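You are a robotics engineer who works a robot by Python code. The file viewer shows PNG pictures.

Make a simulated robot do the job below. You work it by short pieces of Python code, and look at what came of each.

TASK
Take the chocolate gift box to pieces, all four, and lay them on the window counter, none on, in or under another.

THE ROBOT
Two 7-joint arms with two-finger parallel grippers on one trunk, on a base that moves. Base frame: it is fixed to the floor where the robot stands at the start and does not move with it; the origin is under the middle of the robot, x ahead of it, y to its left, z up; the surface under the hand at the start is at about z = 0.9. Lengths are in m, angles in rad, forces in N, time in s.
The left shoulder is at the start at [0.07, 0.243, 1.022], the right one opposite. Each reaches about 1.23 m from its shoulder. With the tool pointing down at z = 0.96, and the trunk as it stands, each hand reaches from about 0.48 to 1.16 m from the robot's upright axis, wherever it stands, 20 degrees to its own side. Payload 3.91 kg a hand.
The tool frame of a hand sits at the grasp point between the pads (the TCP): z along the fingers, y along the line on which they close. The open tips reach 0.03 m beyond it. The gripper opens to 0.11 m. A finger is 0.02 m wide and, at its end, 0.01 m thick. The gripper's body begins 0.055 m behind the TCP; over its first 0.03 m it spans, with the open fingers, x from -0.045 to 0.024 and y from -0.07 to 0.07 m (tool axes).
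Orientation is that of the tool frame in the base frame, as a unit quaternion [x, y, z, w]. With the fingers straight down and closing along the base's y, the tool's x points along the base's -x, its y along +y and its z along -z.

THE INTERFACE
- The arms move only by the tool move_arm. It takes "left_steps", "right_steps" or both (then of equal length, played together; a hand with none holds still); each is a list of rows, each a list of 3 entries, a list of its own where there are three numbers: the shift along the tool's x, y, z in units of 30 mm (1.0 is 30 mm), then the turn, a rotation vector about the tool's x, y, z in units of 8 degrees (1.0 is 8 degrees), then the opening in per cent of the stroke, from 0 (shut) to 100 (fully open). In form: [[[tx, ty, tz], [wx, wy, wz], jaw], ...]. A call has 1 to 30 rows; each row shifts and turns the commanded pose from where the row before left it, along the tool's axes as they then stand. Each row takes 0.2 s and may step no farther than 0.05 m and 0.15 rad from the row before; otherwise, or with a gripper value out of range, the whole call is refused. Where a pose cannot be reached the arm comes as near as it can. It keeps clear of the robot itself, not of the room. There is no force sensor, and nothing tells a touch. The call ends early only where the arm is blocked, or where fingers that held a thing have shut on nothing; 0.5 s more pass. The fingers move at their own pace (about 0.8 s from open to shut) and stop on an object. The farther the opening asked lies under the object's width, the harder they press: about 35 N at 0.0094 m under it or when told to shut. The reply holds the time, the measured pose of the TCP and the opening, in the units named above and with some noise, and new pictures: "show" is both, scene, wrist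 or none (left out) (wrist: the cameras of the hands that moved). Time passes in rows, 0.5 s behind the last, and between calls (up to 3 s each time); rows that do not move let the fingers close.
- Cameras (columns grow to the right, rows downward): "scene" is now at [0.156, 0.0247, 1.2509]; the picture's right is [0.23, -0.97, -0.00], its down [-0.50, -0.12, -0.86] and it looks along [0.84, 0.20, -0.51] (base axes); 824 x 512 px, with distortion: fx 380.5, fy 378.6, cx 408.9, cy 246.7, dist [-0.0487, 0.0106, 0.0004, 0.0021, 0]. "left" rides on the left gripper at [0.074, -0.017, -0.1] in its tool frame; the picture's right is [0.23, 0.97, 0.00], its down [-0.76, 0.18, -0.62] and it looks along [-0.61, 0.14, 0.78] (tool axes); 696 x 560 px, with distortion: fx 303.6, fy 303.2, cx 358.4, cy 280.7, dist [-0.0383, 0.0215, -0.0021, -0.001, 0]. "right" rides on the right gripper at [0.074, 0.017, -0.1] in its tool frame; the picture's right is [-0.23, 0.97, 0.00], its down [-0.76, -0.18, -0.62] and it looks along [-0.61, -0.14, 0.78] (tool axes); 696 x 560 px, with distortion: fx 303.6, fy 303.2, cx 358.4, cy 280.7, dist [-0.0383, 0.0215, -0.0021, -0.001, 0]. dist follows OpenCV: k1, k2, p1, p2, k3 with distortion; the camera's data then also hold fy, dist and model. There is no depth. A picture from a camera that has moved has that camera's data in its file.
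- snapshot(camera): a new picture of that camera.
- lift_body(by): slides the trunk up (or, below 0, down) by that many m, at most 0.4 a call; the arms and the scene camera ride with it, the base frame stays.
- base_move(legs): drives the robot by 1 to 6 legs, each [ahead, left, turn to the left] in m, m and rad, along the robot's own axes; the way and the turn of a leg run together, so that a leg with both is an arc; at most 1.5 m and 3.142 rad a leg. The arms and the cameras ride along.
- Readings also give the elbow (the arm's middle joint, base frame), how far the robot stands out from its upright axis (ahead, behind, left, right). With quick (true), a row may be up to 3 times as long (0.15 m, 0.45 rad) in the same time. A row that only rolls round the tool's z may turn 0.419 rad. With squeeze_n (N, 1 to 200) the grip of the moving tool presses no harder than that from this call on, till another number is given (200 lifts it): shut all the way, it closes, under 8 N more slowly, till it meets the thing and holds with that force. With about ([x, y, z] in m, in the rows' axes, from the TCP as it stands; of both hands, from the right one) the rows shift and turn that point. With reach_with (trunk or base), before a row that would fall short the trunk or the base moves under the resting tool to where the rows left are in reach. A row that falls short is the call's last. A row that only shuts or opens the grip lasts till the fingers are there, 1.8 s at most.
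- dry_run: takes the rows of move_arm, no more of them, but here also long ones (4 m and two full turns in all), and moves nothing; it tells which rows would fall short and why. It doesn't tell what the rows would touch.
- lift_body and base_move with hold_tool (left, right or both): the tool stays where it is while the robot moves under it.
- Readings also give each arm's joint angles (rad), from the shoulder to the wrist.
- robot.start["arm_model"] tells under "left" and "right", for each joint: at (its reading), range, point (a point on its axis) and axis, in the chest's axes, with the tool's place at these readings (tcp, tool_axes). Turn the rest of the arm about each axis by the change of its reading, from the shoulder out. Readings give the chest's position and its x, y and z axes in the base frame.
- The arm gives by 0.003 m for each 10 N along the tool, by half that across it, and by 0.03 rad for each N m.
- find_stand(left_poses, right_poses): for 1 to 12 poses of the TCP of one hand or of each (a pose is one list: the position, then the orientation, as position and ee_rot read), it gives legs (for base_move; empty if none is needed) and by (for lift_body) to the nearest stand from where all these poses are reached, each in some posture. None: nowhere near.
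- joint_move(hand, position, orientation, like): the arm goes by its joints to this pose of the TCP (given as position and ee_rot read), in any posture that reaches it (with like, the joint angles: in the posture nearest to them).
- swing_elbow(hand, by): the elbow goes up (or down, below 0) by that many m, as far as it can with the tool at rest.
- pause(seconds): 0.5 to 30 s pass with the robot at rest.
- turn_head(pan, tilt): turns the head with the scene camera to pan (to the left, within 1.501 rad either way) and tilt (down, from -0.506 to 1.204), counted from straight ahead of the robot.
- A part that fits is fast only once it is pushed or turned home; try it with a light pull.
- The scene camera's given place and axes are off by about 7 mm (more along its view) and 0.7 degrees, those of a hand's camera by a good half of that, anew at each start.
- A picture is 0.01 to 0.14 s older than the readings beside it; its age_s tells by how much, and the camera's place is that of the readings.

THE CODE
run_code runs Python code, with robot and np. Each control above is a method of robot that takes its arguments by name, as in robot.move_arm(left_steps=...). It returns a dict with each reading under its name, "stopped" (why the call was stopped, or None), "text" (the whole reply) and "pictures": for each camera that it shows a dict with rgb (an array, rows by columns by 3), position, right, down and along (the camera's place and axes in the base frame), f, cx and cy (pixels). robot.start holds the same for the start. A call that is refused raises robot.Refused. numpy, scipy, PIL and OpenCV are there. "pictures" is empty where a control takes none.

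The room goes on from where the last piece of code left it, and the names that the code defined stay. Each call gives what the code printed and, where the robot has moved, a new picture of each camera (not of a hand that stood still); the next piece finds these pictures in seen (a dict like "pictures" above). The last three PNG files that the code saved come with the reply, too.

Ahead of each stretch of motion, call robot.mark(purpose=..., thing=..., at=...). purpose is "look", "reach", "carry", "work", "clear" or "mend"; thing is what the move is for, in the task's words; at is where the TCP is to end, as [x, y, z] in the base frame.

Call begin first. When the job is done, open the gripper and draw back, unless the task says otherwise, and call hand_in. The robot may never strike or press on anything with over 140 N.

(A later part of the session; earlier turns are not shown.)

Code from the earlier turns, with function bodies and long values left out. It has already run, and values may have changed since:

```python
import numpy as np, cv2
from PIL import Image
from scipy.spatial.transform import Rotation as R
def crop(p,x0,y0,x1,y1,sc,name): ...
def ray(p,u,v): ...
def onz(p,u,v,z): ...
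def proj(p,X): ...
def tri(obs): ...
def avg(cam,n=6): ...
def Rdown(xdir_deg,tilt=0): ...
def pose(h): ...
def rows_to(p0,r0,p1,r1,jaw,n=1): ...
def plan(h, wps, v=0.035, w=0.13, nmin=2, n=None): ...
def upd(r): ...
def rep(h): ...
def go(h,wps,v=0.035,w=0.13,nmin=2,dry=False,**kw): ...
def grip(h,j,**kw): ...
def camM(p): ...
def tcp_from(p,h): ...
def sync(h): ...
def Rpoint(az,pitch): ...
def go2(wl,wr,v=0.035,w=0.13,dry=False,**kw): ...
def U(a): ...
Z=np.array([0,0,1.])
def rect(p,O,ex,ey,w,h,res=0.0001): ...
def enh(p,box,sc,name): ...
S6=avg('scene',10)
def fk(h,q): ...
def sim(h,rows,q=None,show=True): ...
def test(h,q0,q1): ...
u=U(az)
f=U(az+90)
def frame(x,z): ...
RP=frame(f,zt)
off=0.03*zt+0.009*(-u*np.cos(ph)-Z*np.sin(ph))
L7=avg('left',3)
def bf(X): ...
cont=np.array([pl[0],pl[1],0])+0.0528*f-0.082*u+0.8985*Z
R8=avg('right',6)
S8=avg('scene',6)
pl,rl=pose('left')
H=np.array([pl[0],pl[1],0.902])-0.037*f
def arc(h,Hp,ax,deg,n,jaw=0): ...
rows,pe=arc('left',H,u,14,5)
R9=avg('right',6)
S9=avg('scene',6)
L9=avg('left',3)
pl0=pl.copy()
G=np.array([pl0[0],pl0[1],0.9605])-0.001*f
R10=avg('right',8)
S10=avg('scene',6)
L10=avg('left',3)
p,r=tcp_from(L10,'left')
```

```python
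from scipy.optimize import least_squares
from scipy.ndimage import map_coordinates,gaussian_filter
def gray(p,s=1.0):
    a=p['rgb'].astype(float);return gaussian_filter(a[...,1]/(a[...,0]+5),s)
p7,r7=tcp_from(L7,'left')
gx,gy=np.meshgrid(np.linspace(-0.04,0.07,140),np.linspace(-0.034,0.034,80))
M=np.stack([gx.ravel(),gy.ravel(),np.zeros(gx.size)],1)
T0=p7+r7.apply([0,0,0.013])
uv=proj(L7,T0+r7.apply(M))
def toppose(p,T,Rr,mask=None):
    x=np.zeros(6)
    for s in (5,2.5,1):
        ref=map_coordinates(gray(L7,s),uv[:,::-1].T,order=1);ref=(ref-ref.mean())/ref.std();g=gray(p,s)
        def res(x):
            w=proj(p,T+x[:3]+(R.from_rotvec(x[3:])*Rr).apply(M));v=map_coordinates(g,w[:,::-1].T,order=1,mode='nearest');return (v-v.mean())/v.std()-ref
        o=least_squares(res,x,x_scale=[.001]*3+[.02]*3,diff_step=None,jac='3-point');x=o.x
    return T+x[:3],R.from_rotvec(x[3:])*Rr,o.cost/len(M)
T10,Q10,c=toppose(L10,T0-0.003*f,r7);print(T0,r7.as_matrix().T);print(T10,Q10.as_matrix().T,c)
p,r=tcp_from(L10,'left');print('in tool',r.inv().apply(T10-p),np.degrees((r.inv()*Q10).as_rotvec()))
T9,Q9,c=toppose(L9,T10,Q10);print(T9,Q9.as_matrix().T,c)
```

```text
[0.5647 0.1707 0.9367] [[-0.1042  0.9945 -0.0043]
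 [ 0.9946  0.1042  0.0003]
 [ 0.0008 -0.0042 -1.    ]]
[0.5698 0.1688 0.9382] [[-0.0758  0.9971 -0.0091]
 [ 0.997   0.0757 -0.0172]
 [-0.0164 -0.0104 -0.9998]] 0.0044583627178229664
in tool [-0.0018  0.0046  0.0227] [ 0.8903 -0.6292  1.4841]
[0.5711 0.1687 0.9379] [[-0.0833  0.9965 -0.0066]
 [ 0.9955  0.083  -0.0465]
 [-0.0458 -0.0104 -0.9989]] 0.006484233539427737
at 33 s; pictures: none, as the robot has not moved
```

```python
sync('left');az=94.5;u=U(az);f=U(az+90)
G=np.array([0.5694,0.1700,0.9612])
robot.mark(purpose='reach',thing='cover of the chocolate gift box',at=G.tolist())
go('left',[(G,Rdown(az),78)],v=0.01)
grip('left',0,squeeze_n=20)
sync('left');pl,rl=pose('left')
H=np.array([pl[0],pl[1],0.936])-0.0395*f
rows,pe=arc('left',H,u,8,4)
robot.mark(purpose='work',thing='cover of the chocolate gift box',at=pe.tolist())
upd(robot.move_arm(left_steps=rows));rep('left');rep('right');print(pe)
R11=avg('right',6);S11=avg('scene',6);L11=avg('left',3)
crop(R11,270,90,690,340,3.2,'a.png');crop(S11,280,220,500,350,6,'b.png')
T11,Q11,c=toppose(L11,T10,Q10);print(T11,Q11.as_matrix().T,c)
```

```text
left t 34.0 stopped None [0.5697 0.1706 0.9618] x [-0.0749  0.9972  0.    ] z [ 0.  0. -1.] w 0.0847 q [1.773, 0.911, -1.496, 2.26, 1.806, -1.672, -0.131] elb [0.4235, 0.6459, 1.1001]
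left t 34.8 stopped None [0.5699 0.1706 0.9618] x [-0.0749  0.9972  0.    ] z [ 0.  0. -1.] w 0.0799 q [1.773, 0.911, -1.496, 2.258, 1.806, -1.672, -0.131] elb [0.4235, 0.6459, 1.1001]
left t 36.6 stopped stopped in row 4 (left hand): the held thing left the tool; the commanded pose is now the measured one [0.5761 0.1719 0.9673] x [-0.0845  0.9964  0.0071] z [-0.134  -0.0043 -0.991 ] w 0.0584 q [1.782, 0.894, -1.511, 2.189, 1.932, -1.707, -0.161] elb [0.4312, 0.6399, 1.0996]
right t 36.6 stopped stopped in row 4 (left hand): the held thing left the tool; the commanded pose is now the measured one [0.5219 0.0752 0.9338] x [-0.9941 -0.1085  0.004 ] z [-0.0577  0.4959 -0.8665] w 0.0 q [2.264, 0.485, -2.105, 2.264, -1.018, 0.574, -1.845] elb [0.4614, -0.4676, 1.3195]
[0.5733 0.1692 0.9665]
[0.5292 0.1687 0.926 ] [[-0.2903 -0.4551 -0.8418]
 [ 0.2371  0.8181 -0.524 ]
 [ 0.9271 -0.3517 -0.1296]] 0.3462807031949778
at 40 s; pictures: scene, right, left, a.png, b.png
```

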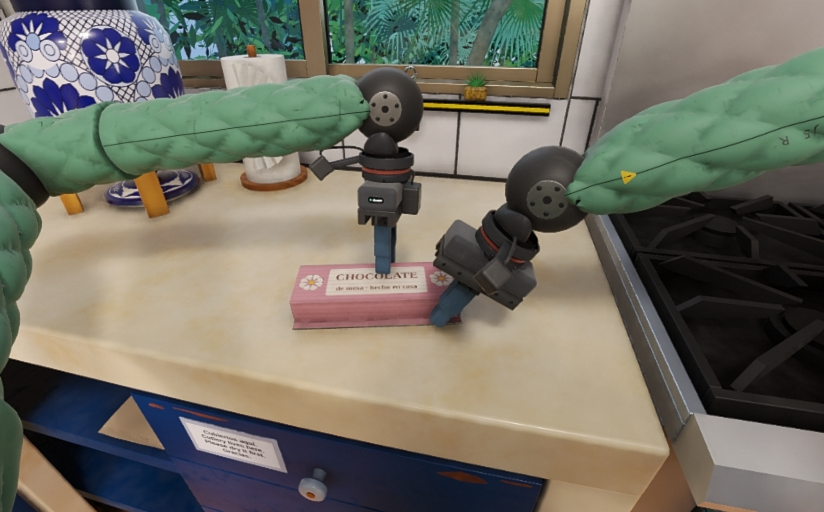

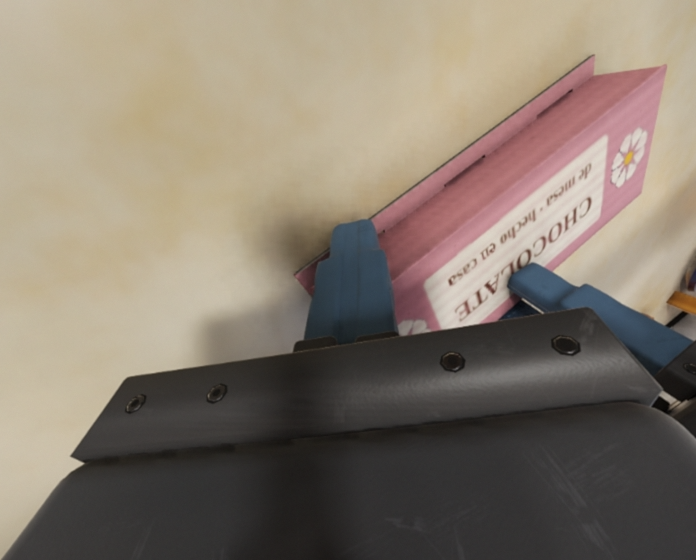

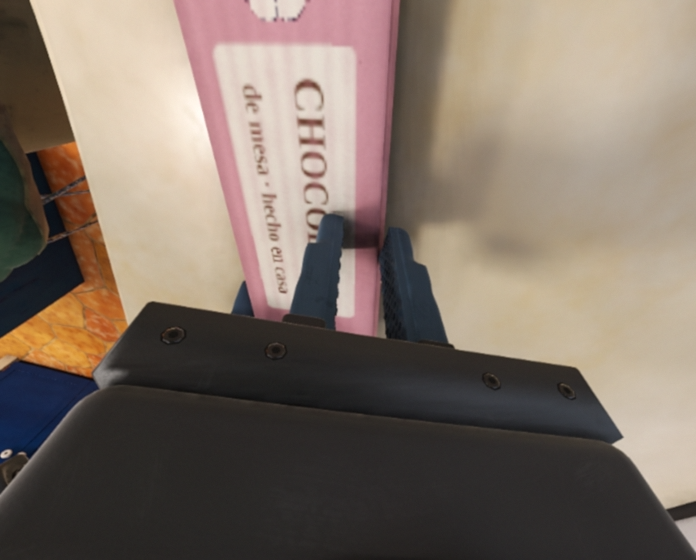

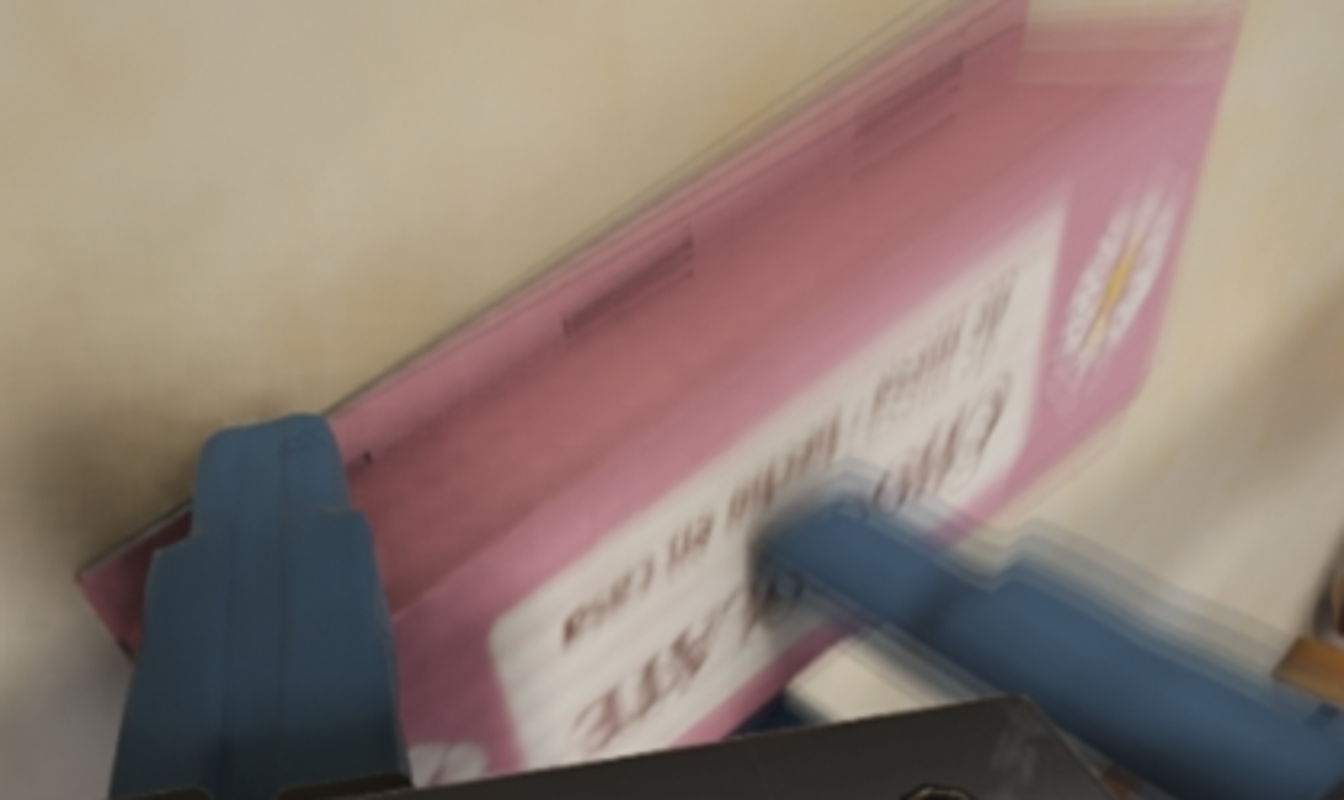

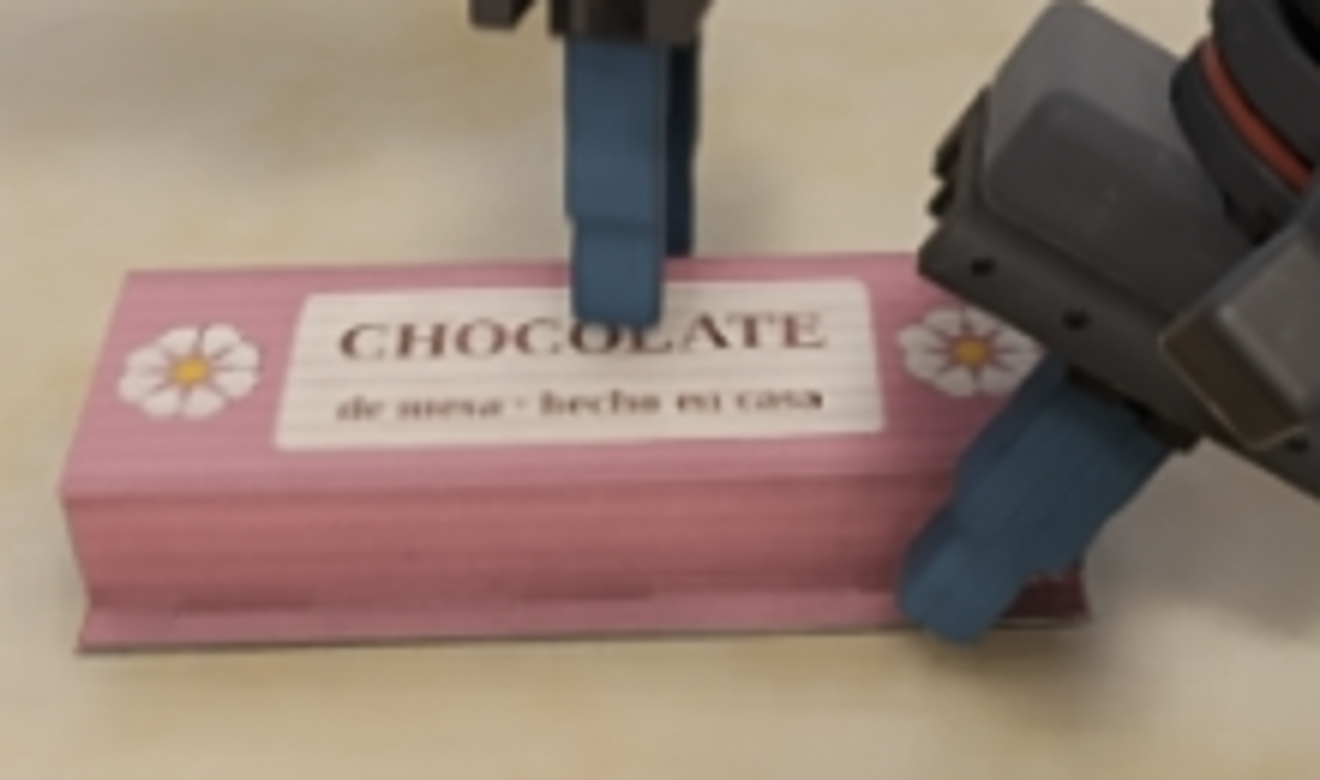

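```python
R11=avg('right',10);S11=avg('scene',6);L11=avg('left',10)
crop(R11,400,40,680,230,5,'a.png');crop(L11,330,0,450,230,5,'b.png');enh(S6,(350,238,445,298),14,'c.png')
```

```text
at 46 s; pictures: a.png, b.png, c.png
```

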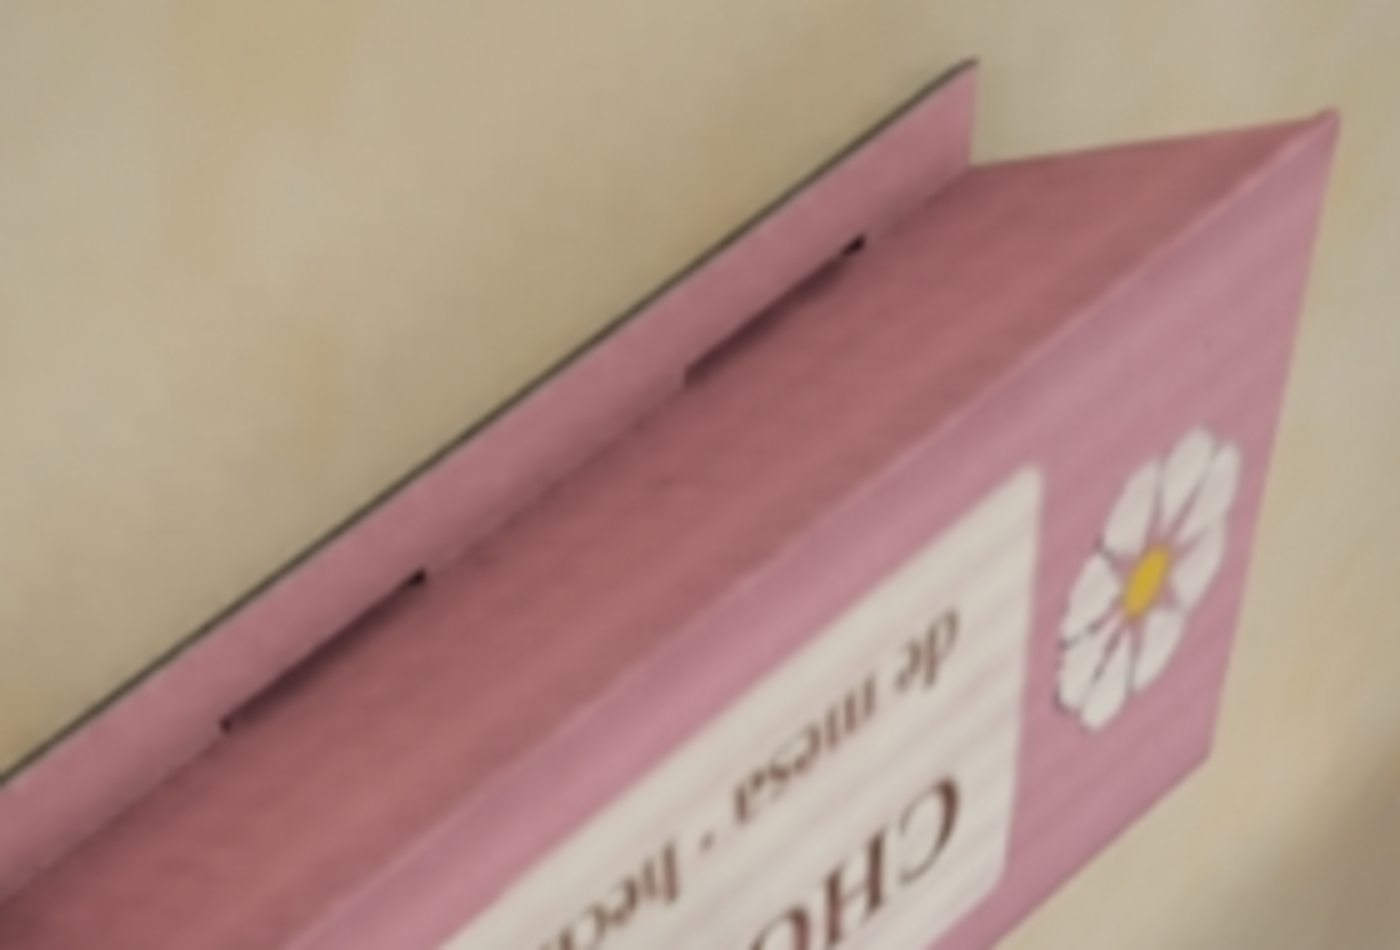

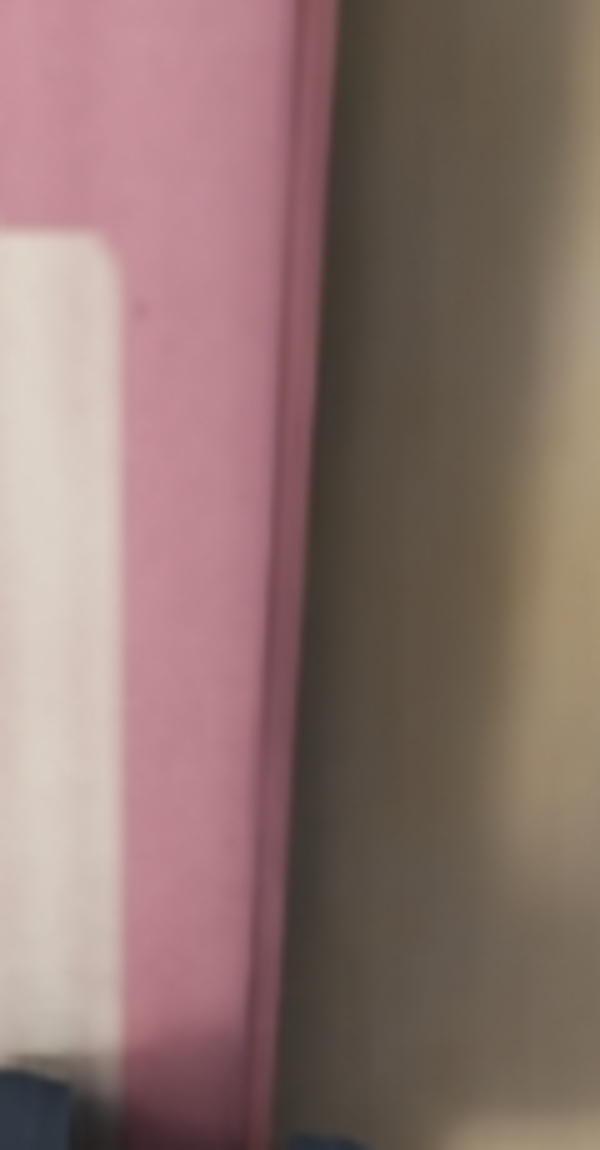

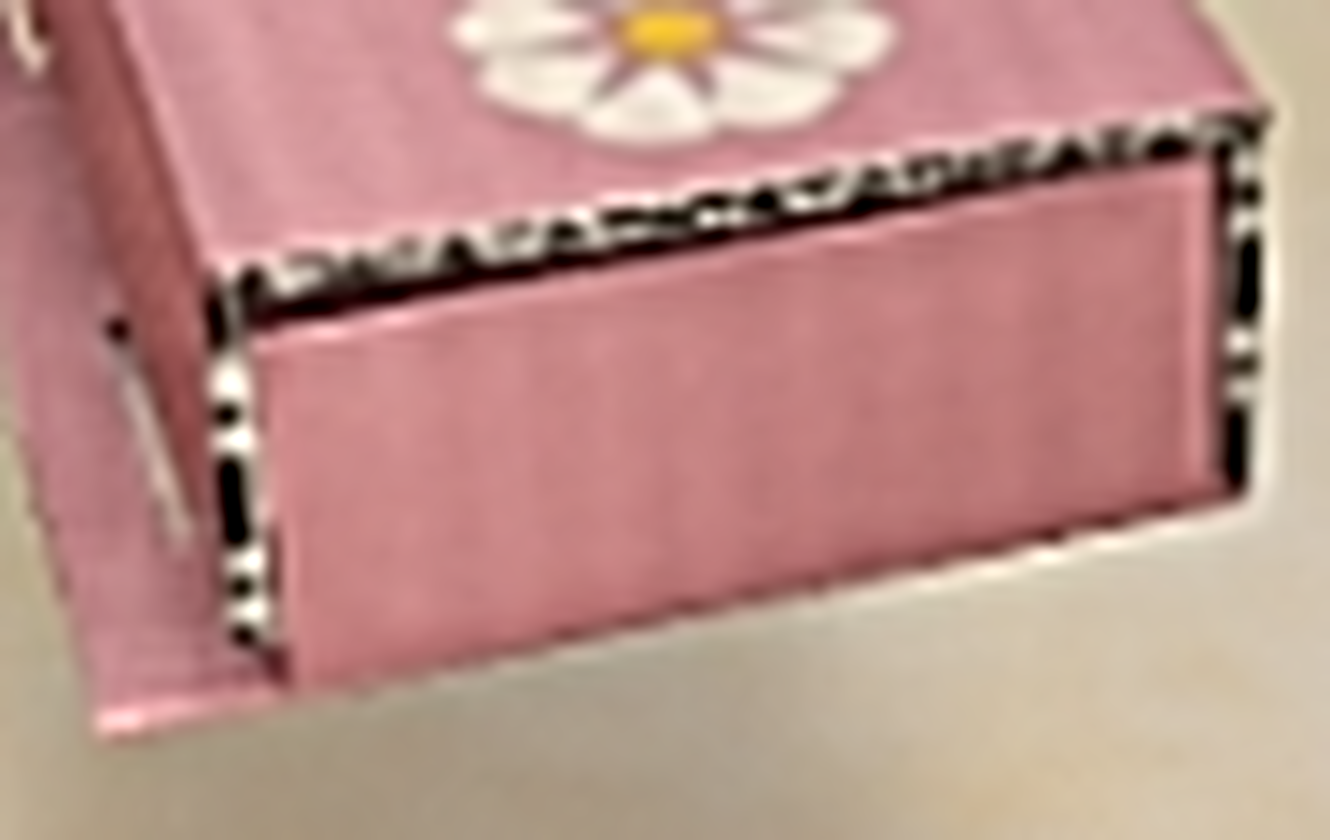

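```python
sync('left');sync('right')
zt_=0.9367
A=onz(L11,213,43,zt_);B=onz(L11,355,46,zt_);Cc=onz(L11,354,317,zt_)
A7=onz(L7,326,58,zt_);B7=onz(L7,489,100,zt_)
print(A,B,Cc,r7.inv().apply(A7-T0),r7.inv().apply(B7-T0))
az=np.degrees(np.arctan2(*(B-Cc)[1::-1]));print(az)
T11=(A+B)/2-Rdown(az).apply(r7.inv().apply((A7+B7)/2-T0));print(T11)
print(onz(R11,594.5,52,0.902),onz(R11,294,272,0.902),np.degrees(np.arctan2(*(onz(R11,594.5,52,0.902)-onz(R11,294,272,0.902))[1::-1])))
print(pose('left')[0],pose('right')[0])
a2=100;C=np.array([0.56,0.21,1.07]);E=C-0.111*U(a2)-0.031*Z
pr,rr=pose('right')
WR=[(pr+np.array([-0.012,-0.03,0.03]),rr,0),(E-0.065*U(a2),Rpoint(a2,0),0)]
go('right',WR,dry=True);q=sim('right',plan('right',WR))
```

```text
[0.4968 0.2274 0.9367] [0.5479 0.2434 0.9367] [0.5883 0.1181 0.9367] [ 0.0677 -0.026  -0.0003] [ 0.069   0.0277 -0.0003]
107.8865809701671
[0.5426 0.1701 0.9364]
[0.4604 0.2658 0.902 ] [0.5268 0.0546 0.902 ] 107.43374802034386
[0.5771 0.1731 0.9687] [0.5202 0.0725 0.9331]
17 every row is in reach
right pred q [ 1.6685  0.8488 -1.6358  2.1699  0.1312  0.4247 -1.6616] elbow [ 0.4539 -0.6245  1.056 ] min z 1.0560010754810865
at 50 s; pictures: scene
```

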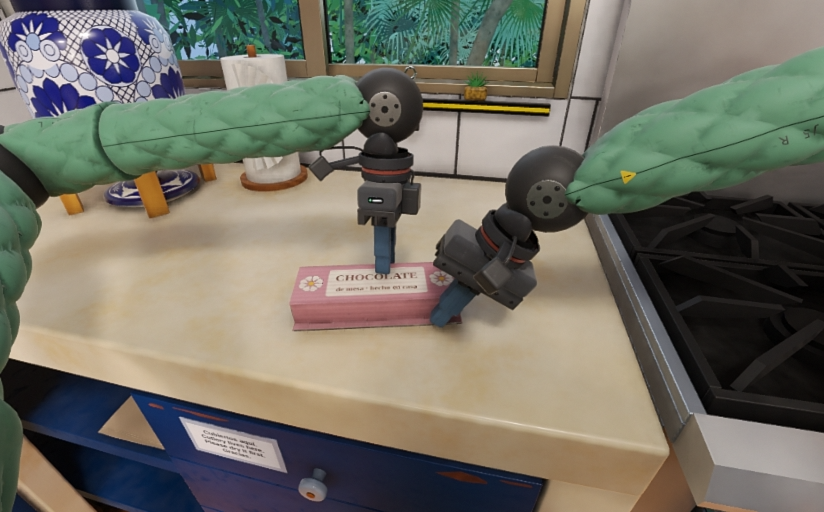

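```python
az=107.6
a2=102;C=np.array([0.56,0.21,1.12]);E=C-0.111*U(a2)-0.031*Z
WR=[(pr+np.array([-0.012,-0.02,0.035]),rr,0),(E-0.07*U(a2),Rpoint(a2,0),0)]
sim('right',plan('right',WR))
G=np.array([T11[0],T11[1],0.948])
WL=[(pose('left')[0]+[-0.012,0,0.018],Rdown(az-6),60),(G+0.034*Z,Rdown(az),100),(G,Rdown(az),100)]
robot.mark(purpose='mend',thing='chocolate gift box',at=G.tolist())
go2(WL,WR)
L12=avg('left',3);T12,Q12,c=toppose(L12,T11,Rdown(az));p,r=tcp_from(L12,'left');print('in tool',r.inv().apply(T12-p),np.degrees((r.inv()*Q12).as_rotvec()),c)
```

```text
right pred q [ 1.7674  0.8418 -1.649   2.1321  0.1743  0.4925 -1.612 ] elbow [ 0.4512 -0.6218  1.0938] min z 1.0937586251340468
left t 53.5 stopped None [0.5409 0.1695 0.9449] x [-0.2854  0.9583 -0.0112] z [-0.008  -0.014  -0.9999] w 0.1101 q [1.785, 0.934, -1.531, 2.325, 1.813, -1.625, 0.12] elb [0.4097, 0.6548, 1.1017]
right t 53.5 stopped None [0.5983 0.0326 1.0896] x [-0.0071 -0.0088  0.9999] z [-0.2049  0.9788  0.0071] w 0.0 q [1.754, 0.841, -1.637, 2.129, 0.162, 0.492, -1.607] elb [0.4526, -0.618, 1.0907]
in tool [ 0.0027 -0.0054  0.0083] [-0.4645  0.3285 -5.9834] 0.007721487062087999
at 53 s; pictures: scene, right, left
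```

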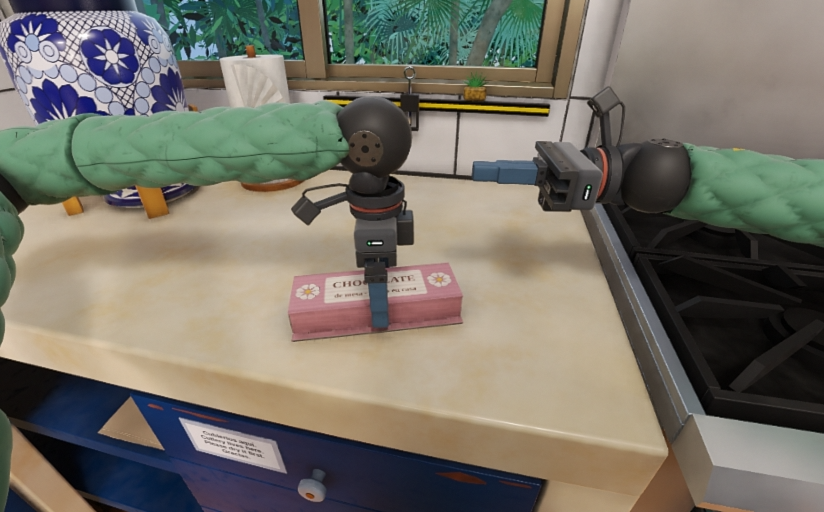

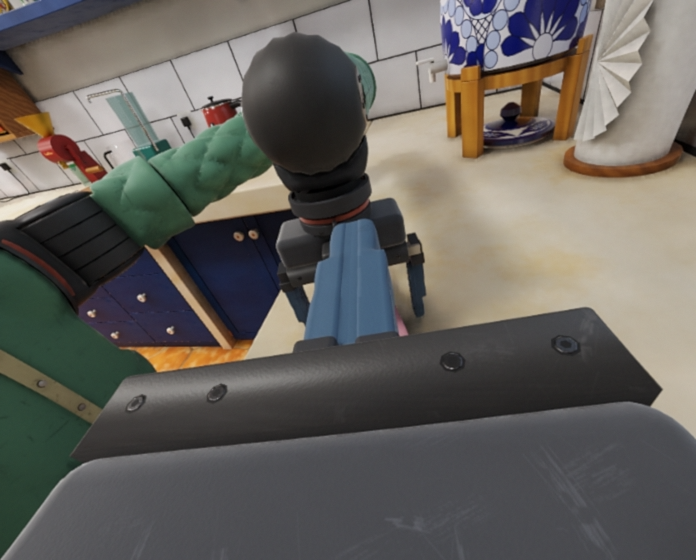

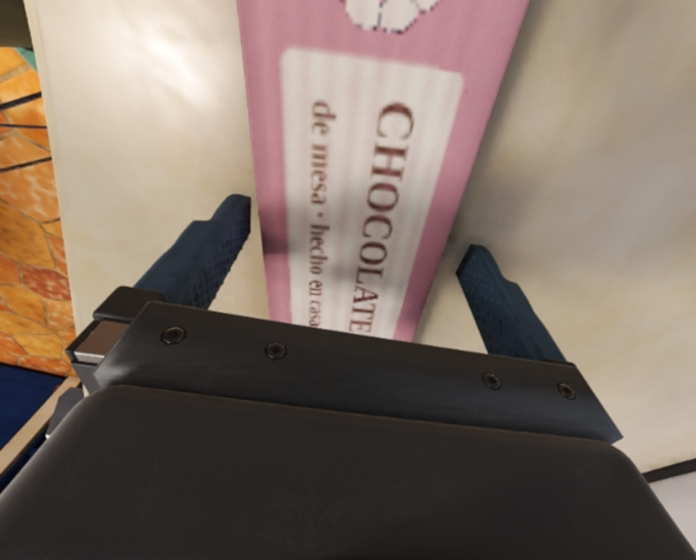

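```python
grip('left',0,squeeze_n=12)
sync('left');pl,rl=pose('left')
robot.mark(purpose='carry',thing='chocolate gift box',at=C.tolist())
go('left',[(pl+[0.002,0.008,0.035],rl,0),(C-[0.004,0.004,0.07],Rdown(a2),0),(C-0.003*Z,Rdown(a2),0)],v=0.03)
R13=avg('right',12);S13=avg('scene',10);L13=avg('left',3)
crop(R13,250,120,470,270,6,'a.png');crop(S13,230,120,480,250,5.5,'b.png')
p,r=tcp_from(L13,'left');T13,Q13,c=toppose(L13,p+r.apply([0.002,0,0.008]),r);print('in tool',r.inv().apply(T13-p),np.degrees((r.inv()*Q13).as_rotvec()),c)
```

```text
left t 56.2 stopped None [0.5413 0.1697 0.9451] x [-0.287   0.9579 -0.0119] z [-0.0119 -0.016  -0.9998] w 0.0831 q [1.784, 0.934, -1.529, 2.323, 1.815, -1.627, 0.117] elb [0.4143, 0.6557, 1.0977]
left t 58.3 stopped None [0.5581 0.2123 1.117 ] x [-0.2082  0.9781  0.0013] z [ 0.0013  0.0016 -1.    ] w 0.0831 q [1.979, 0.948, -1.403, 2.152, 2.049, -1.84, -0.07] elb [0.3842, 0.6591, 1.1631]
in tool [ 0.0028 -0.0006  0.0084] [-0.2283  0.305  -6.163 ] 0.005904440788660516
at 58 s; pictures: scene, left, a.png, b.png
```

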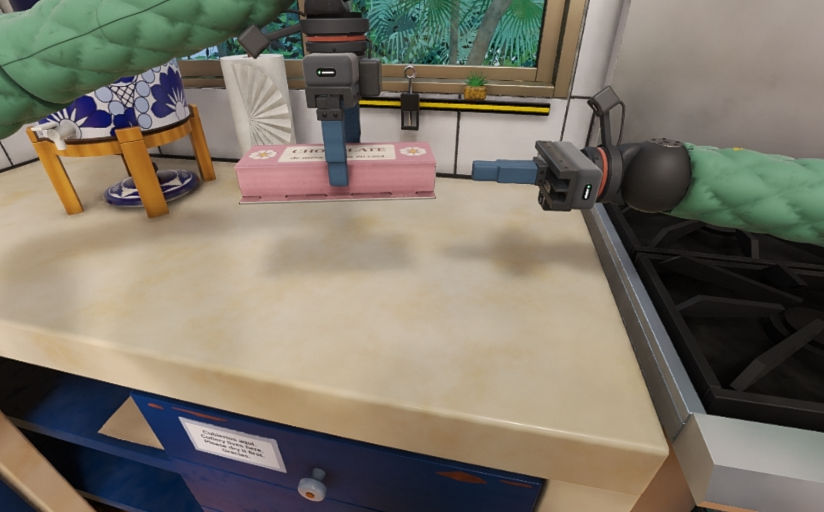

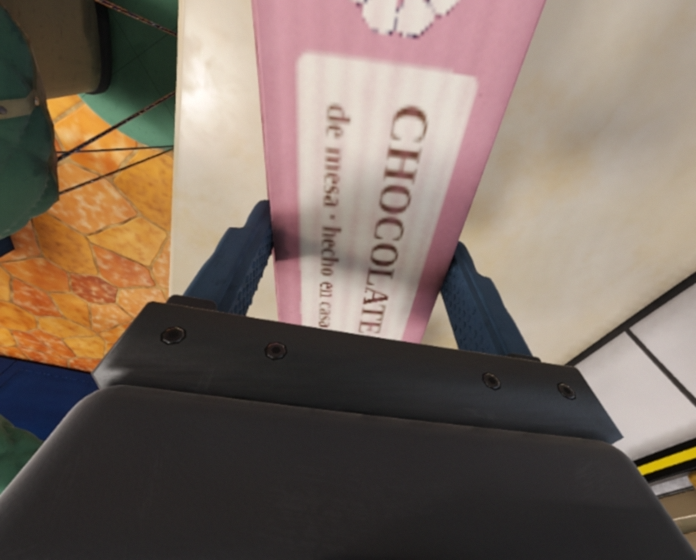

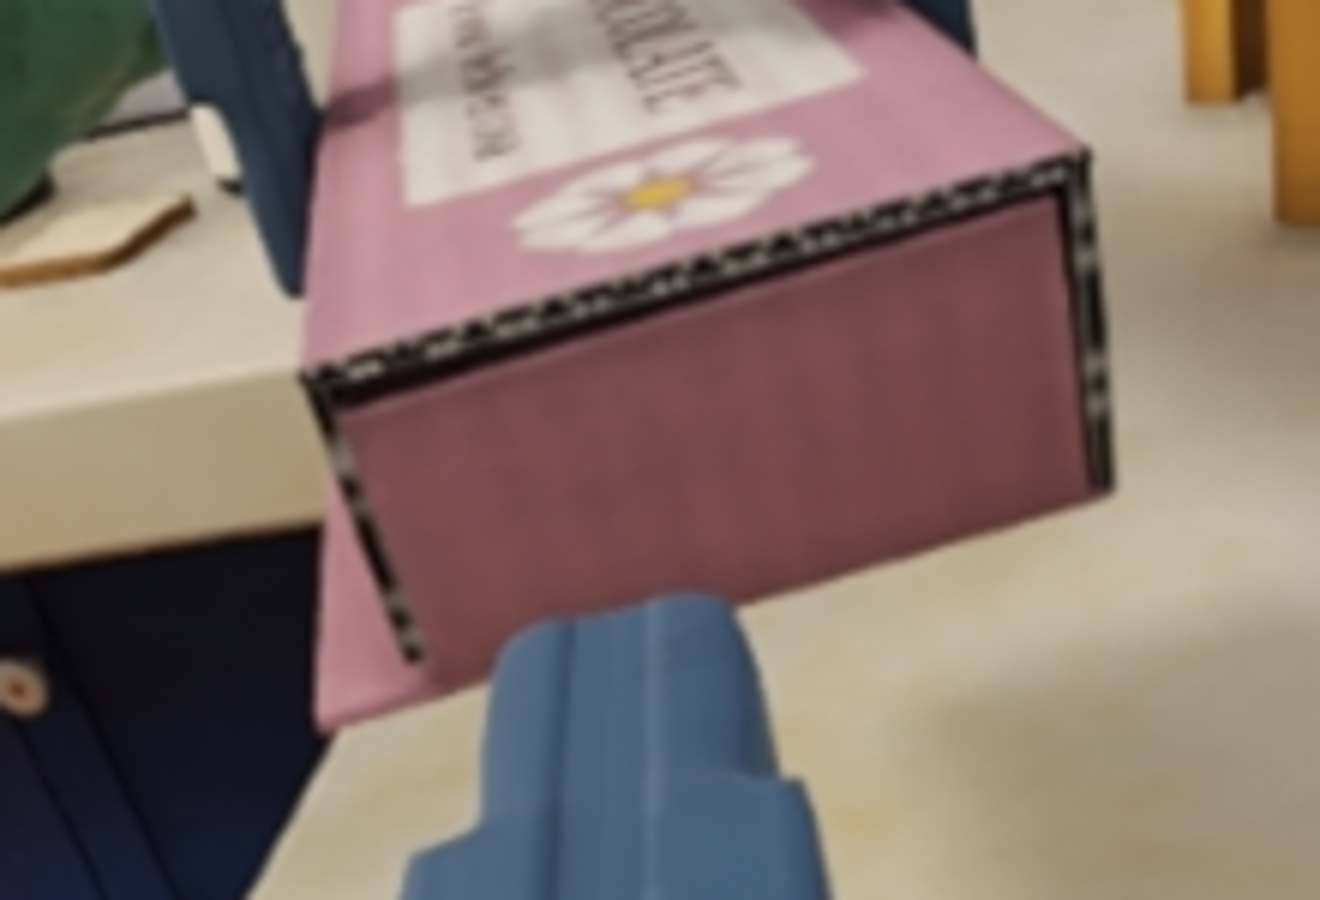

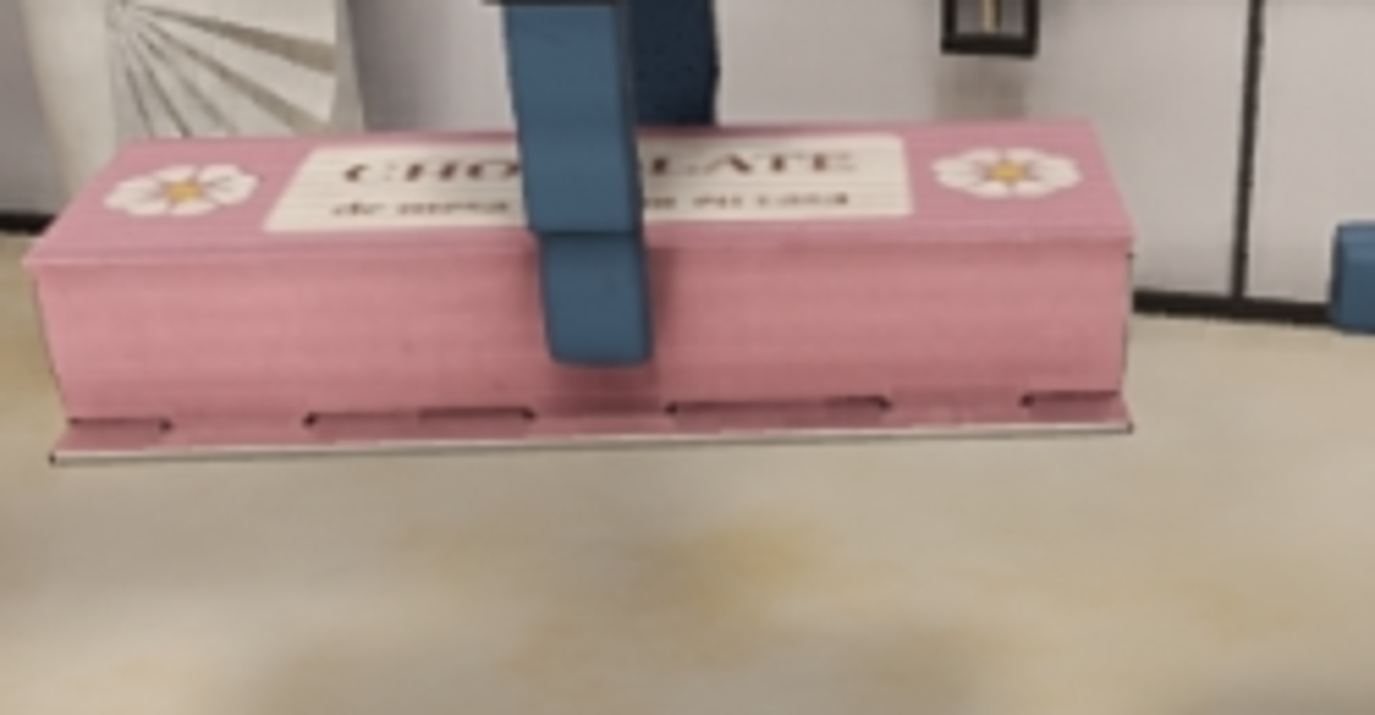

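```python
R13=avg('right',25);S13=avg('scene',20)
def gam(p,box,sc,name,g=0.6):
    a=p['rgb'][box[1]:box[3],box[0]:box[2]].astype(np.float32)
    a=cv2.resize(a,None,fx=sc,fy=sc,interpolation=cv2.INTER_LANCZOS4)
    a=a+0.7*(a-cv2.GaussianBlur(a,(0,0),sc*1.2))
    Image.fromarray((np.clip(a/220,0,1)**g*255).astype(np.uint8)).save(name)
gam(R13,(375,135,450,220),13,'a.png');gam(R13,(290,165,365,250),13,'b.png');gam(S13,(335,175,445,210),12,'c.png',1.0)
```

```text
at 58 s; pictures: a.png, b.png, c.png
```

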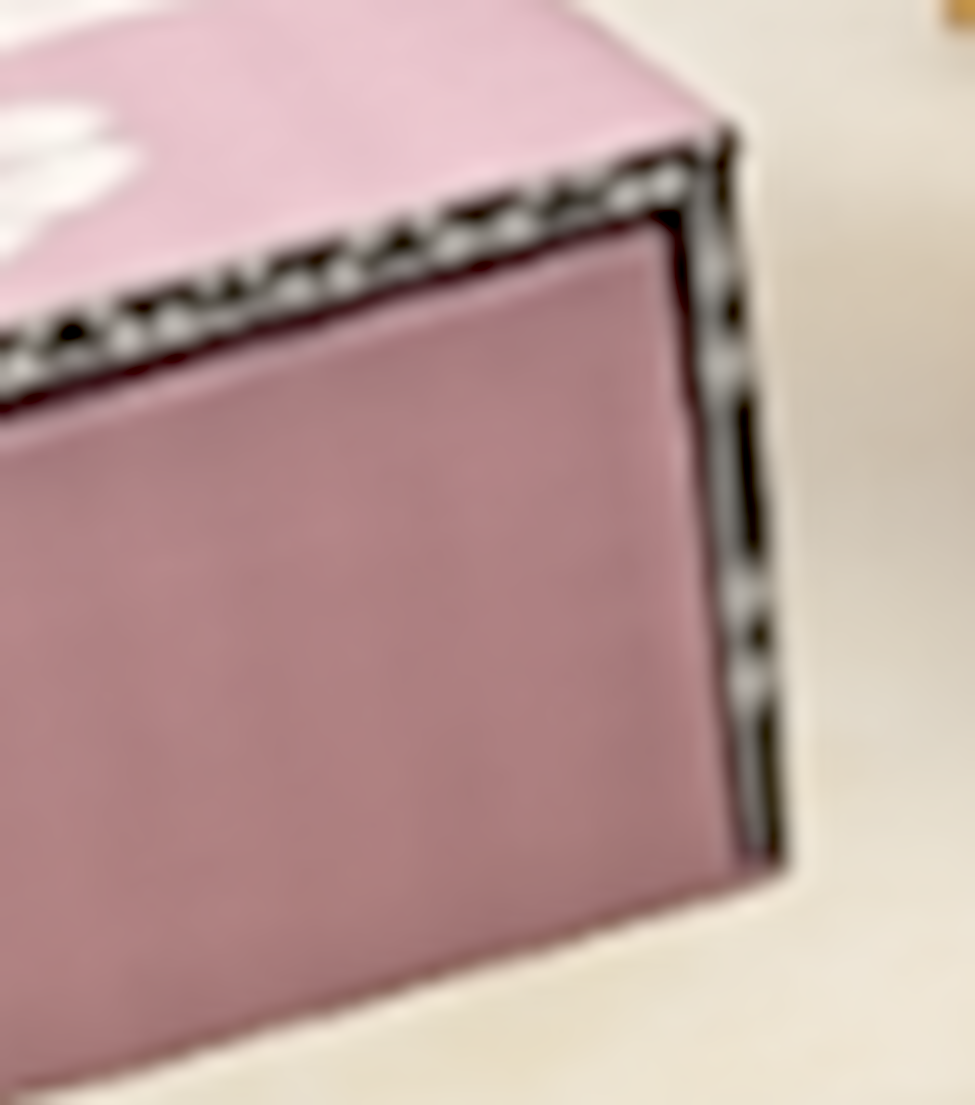

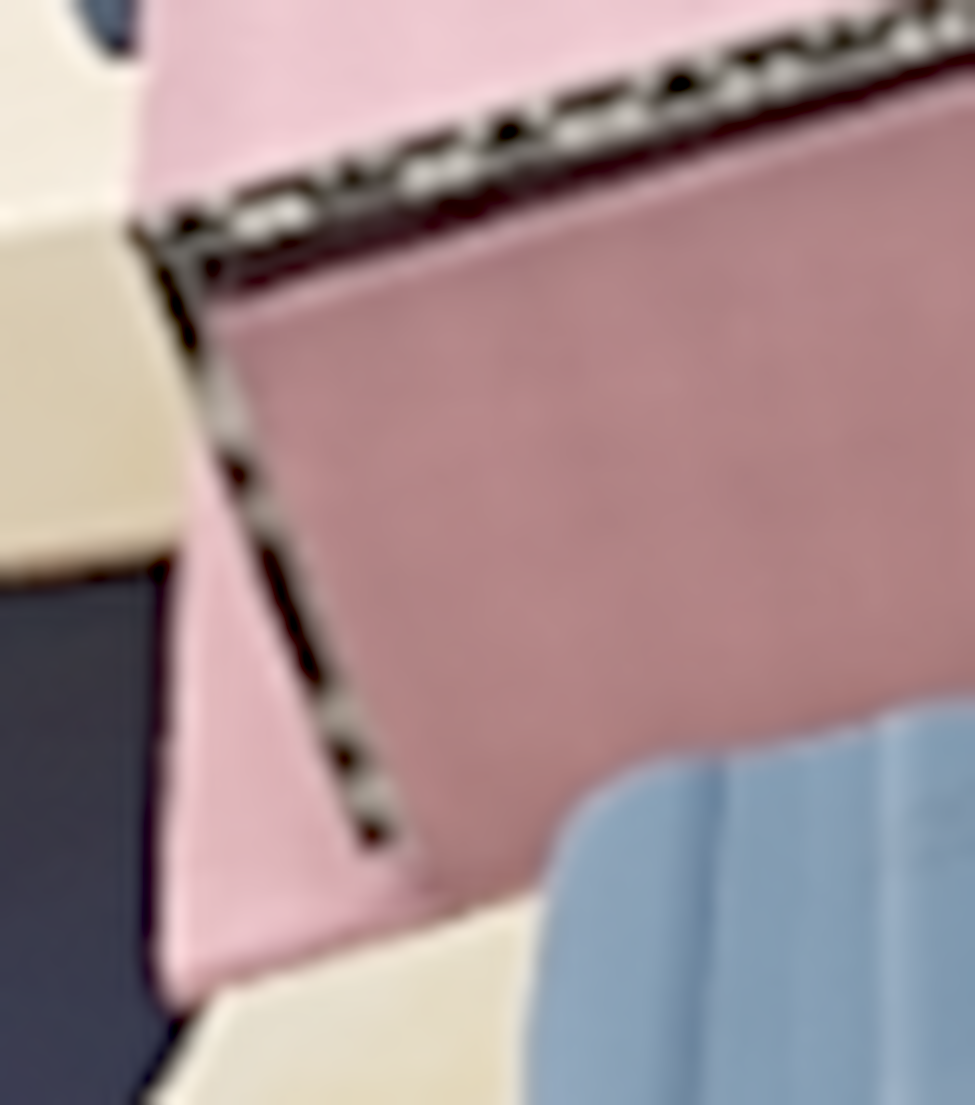

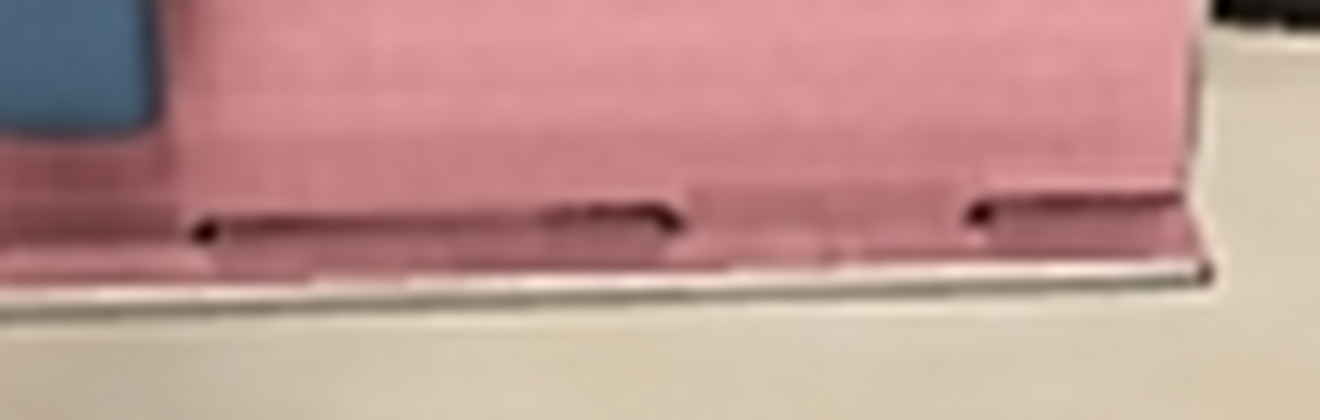

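```python
sync('left');pl,rl=pose('left');ub=Q13.apply([1,0,0])
Rt=R.from_rotvec(ub*np.radians(58))*rl
W=[(pl+[0.0,0.01,0.0],Rt,0)]
go('left',W,dry=True);sim('left',plan('left',W))
```

```text
9 every row is in reach
left pred q [ 1.7977  0.9442 -1.4596  1.906   2.8418 -1.9057 -0.0397] elbow [0.407  0.658  1.1045] min z 1.104487299254628
at 58 s; pictures: scene
```

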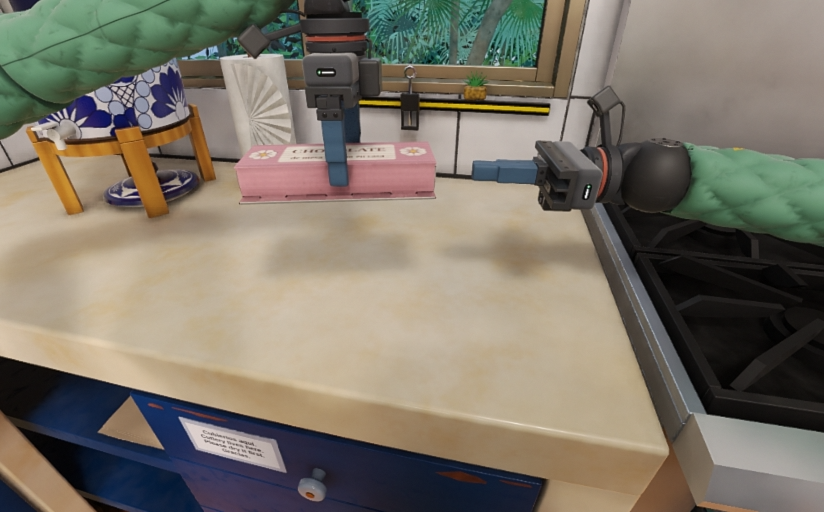

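```python
Rt=R.from_rotvec(ub*np.radians(54))*rl
robot.mark(purpose='look',thing='tabs under the chocolate gift box',at=(pl+[0,0.005,0]).tolist())
go('left',[(pl+[0.0,0.005,0.0],Rt,0)],w=0.11)
R14=avg('right',12);S14=avg('scene',14);L14=avg('left',3)
crop(R14,170,60,470,300,4.5,'a.png');crop(S14,210,100,460,230,5.5,'b.png')
```

```text
left t 60.7 stopped None [0.5585 0.2145 1.1181] x [-0.2532  0.964  -0.0808] z [-0.7654 -0.2507 -0.5928] w 0.083 q [1.81, 0.932, -1.445, 1.916, 2.784, -1.897, -0.037] elb [0.4087, 0.6576, 1.1103]
at 61 s; pictures: scene, left, a.png, b.png
```

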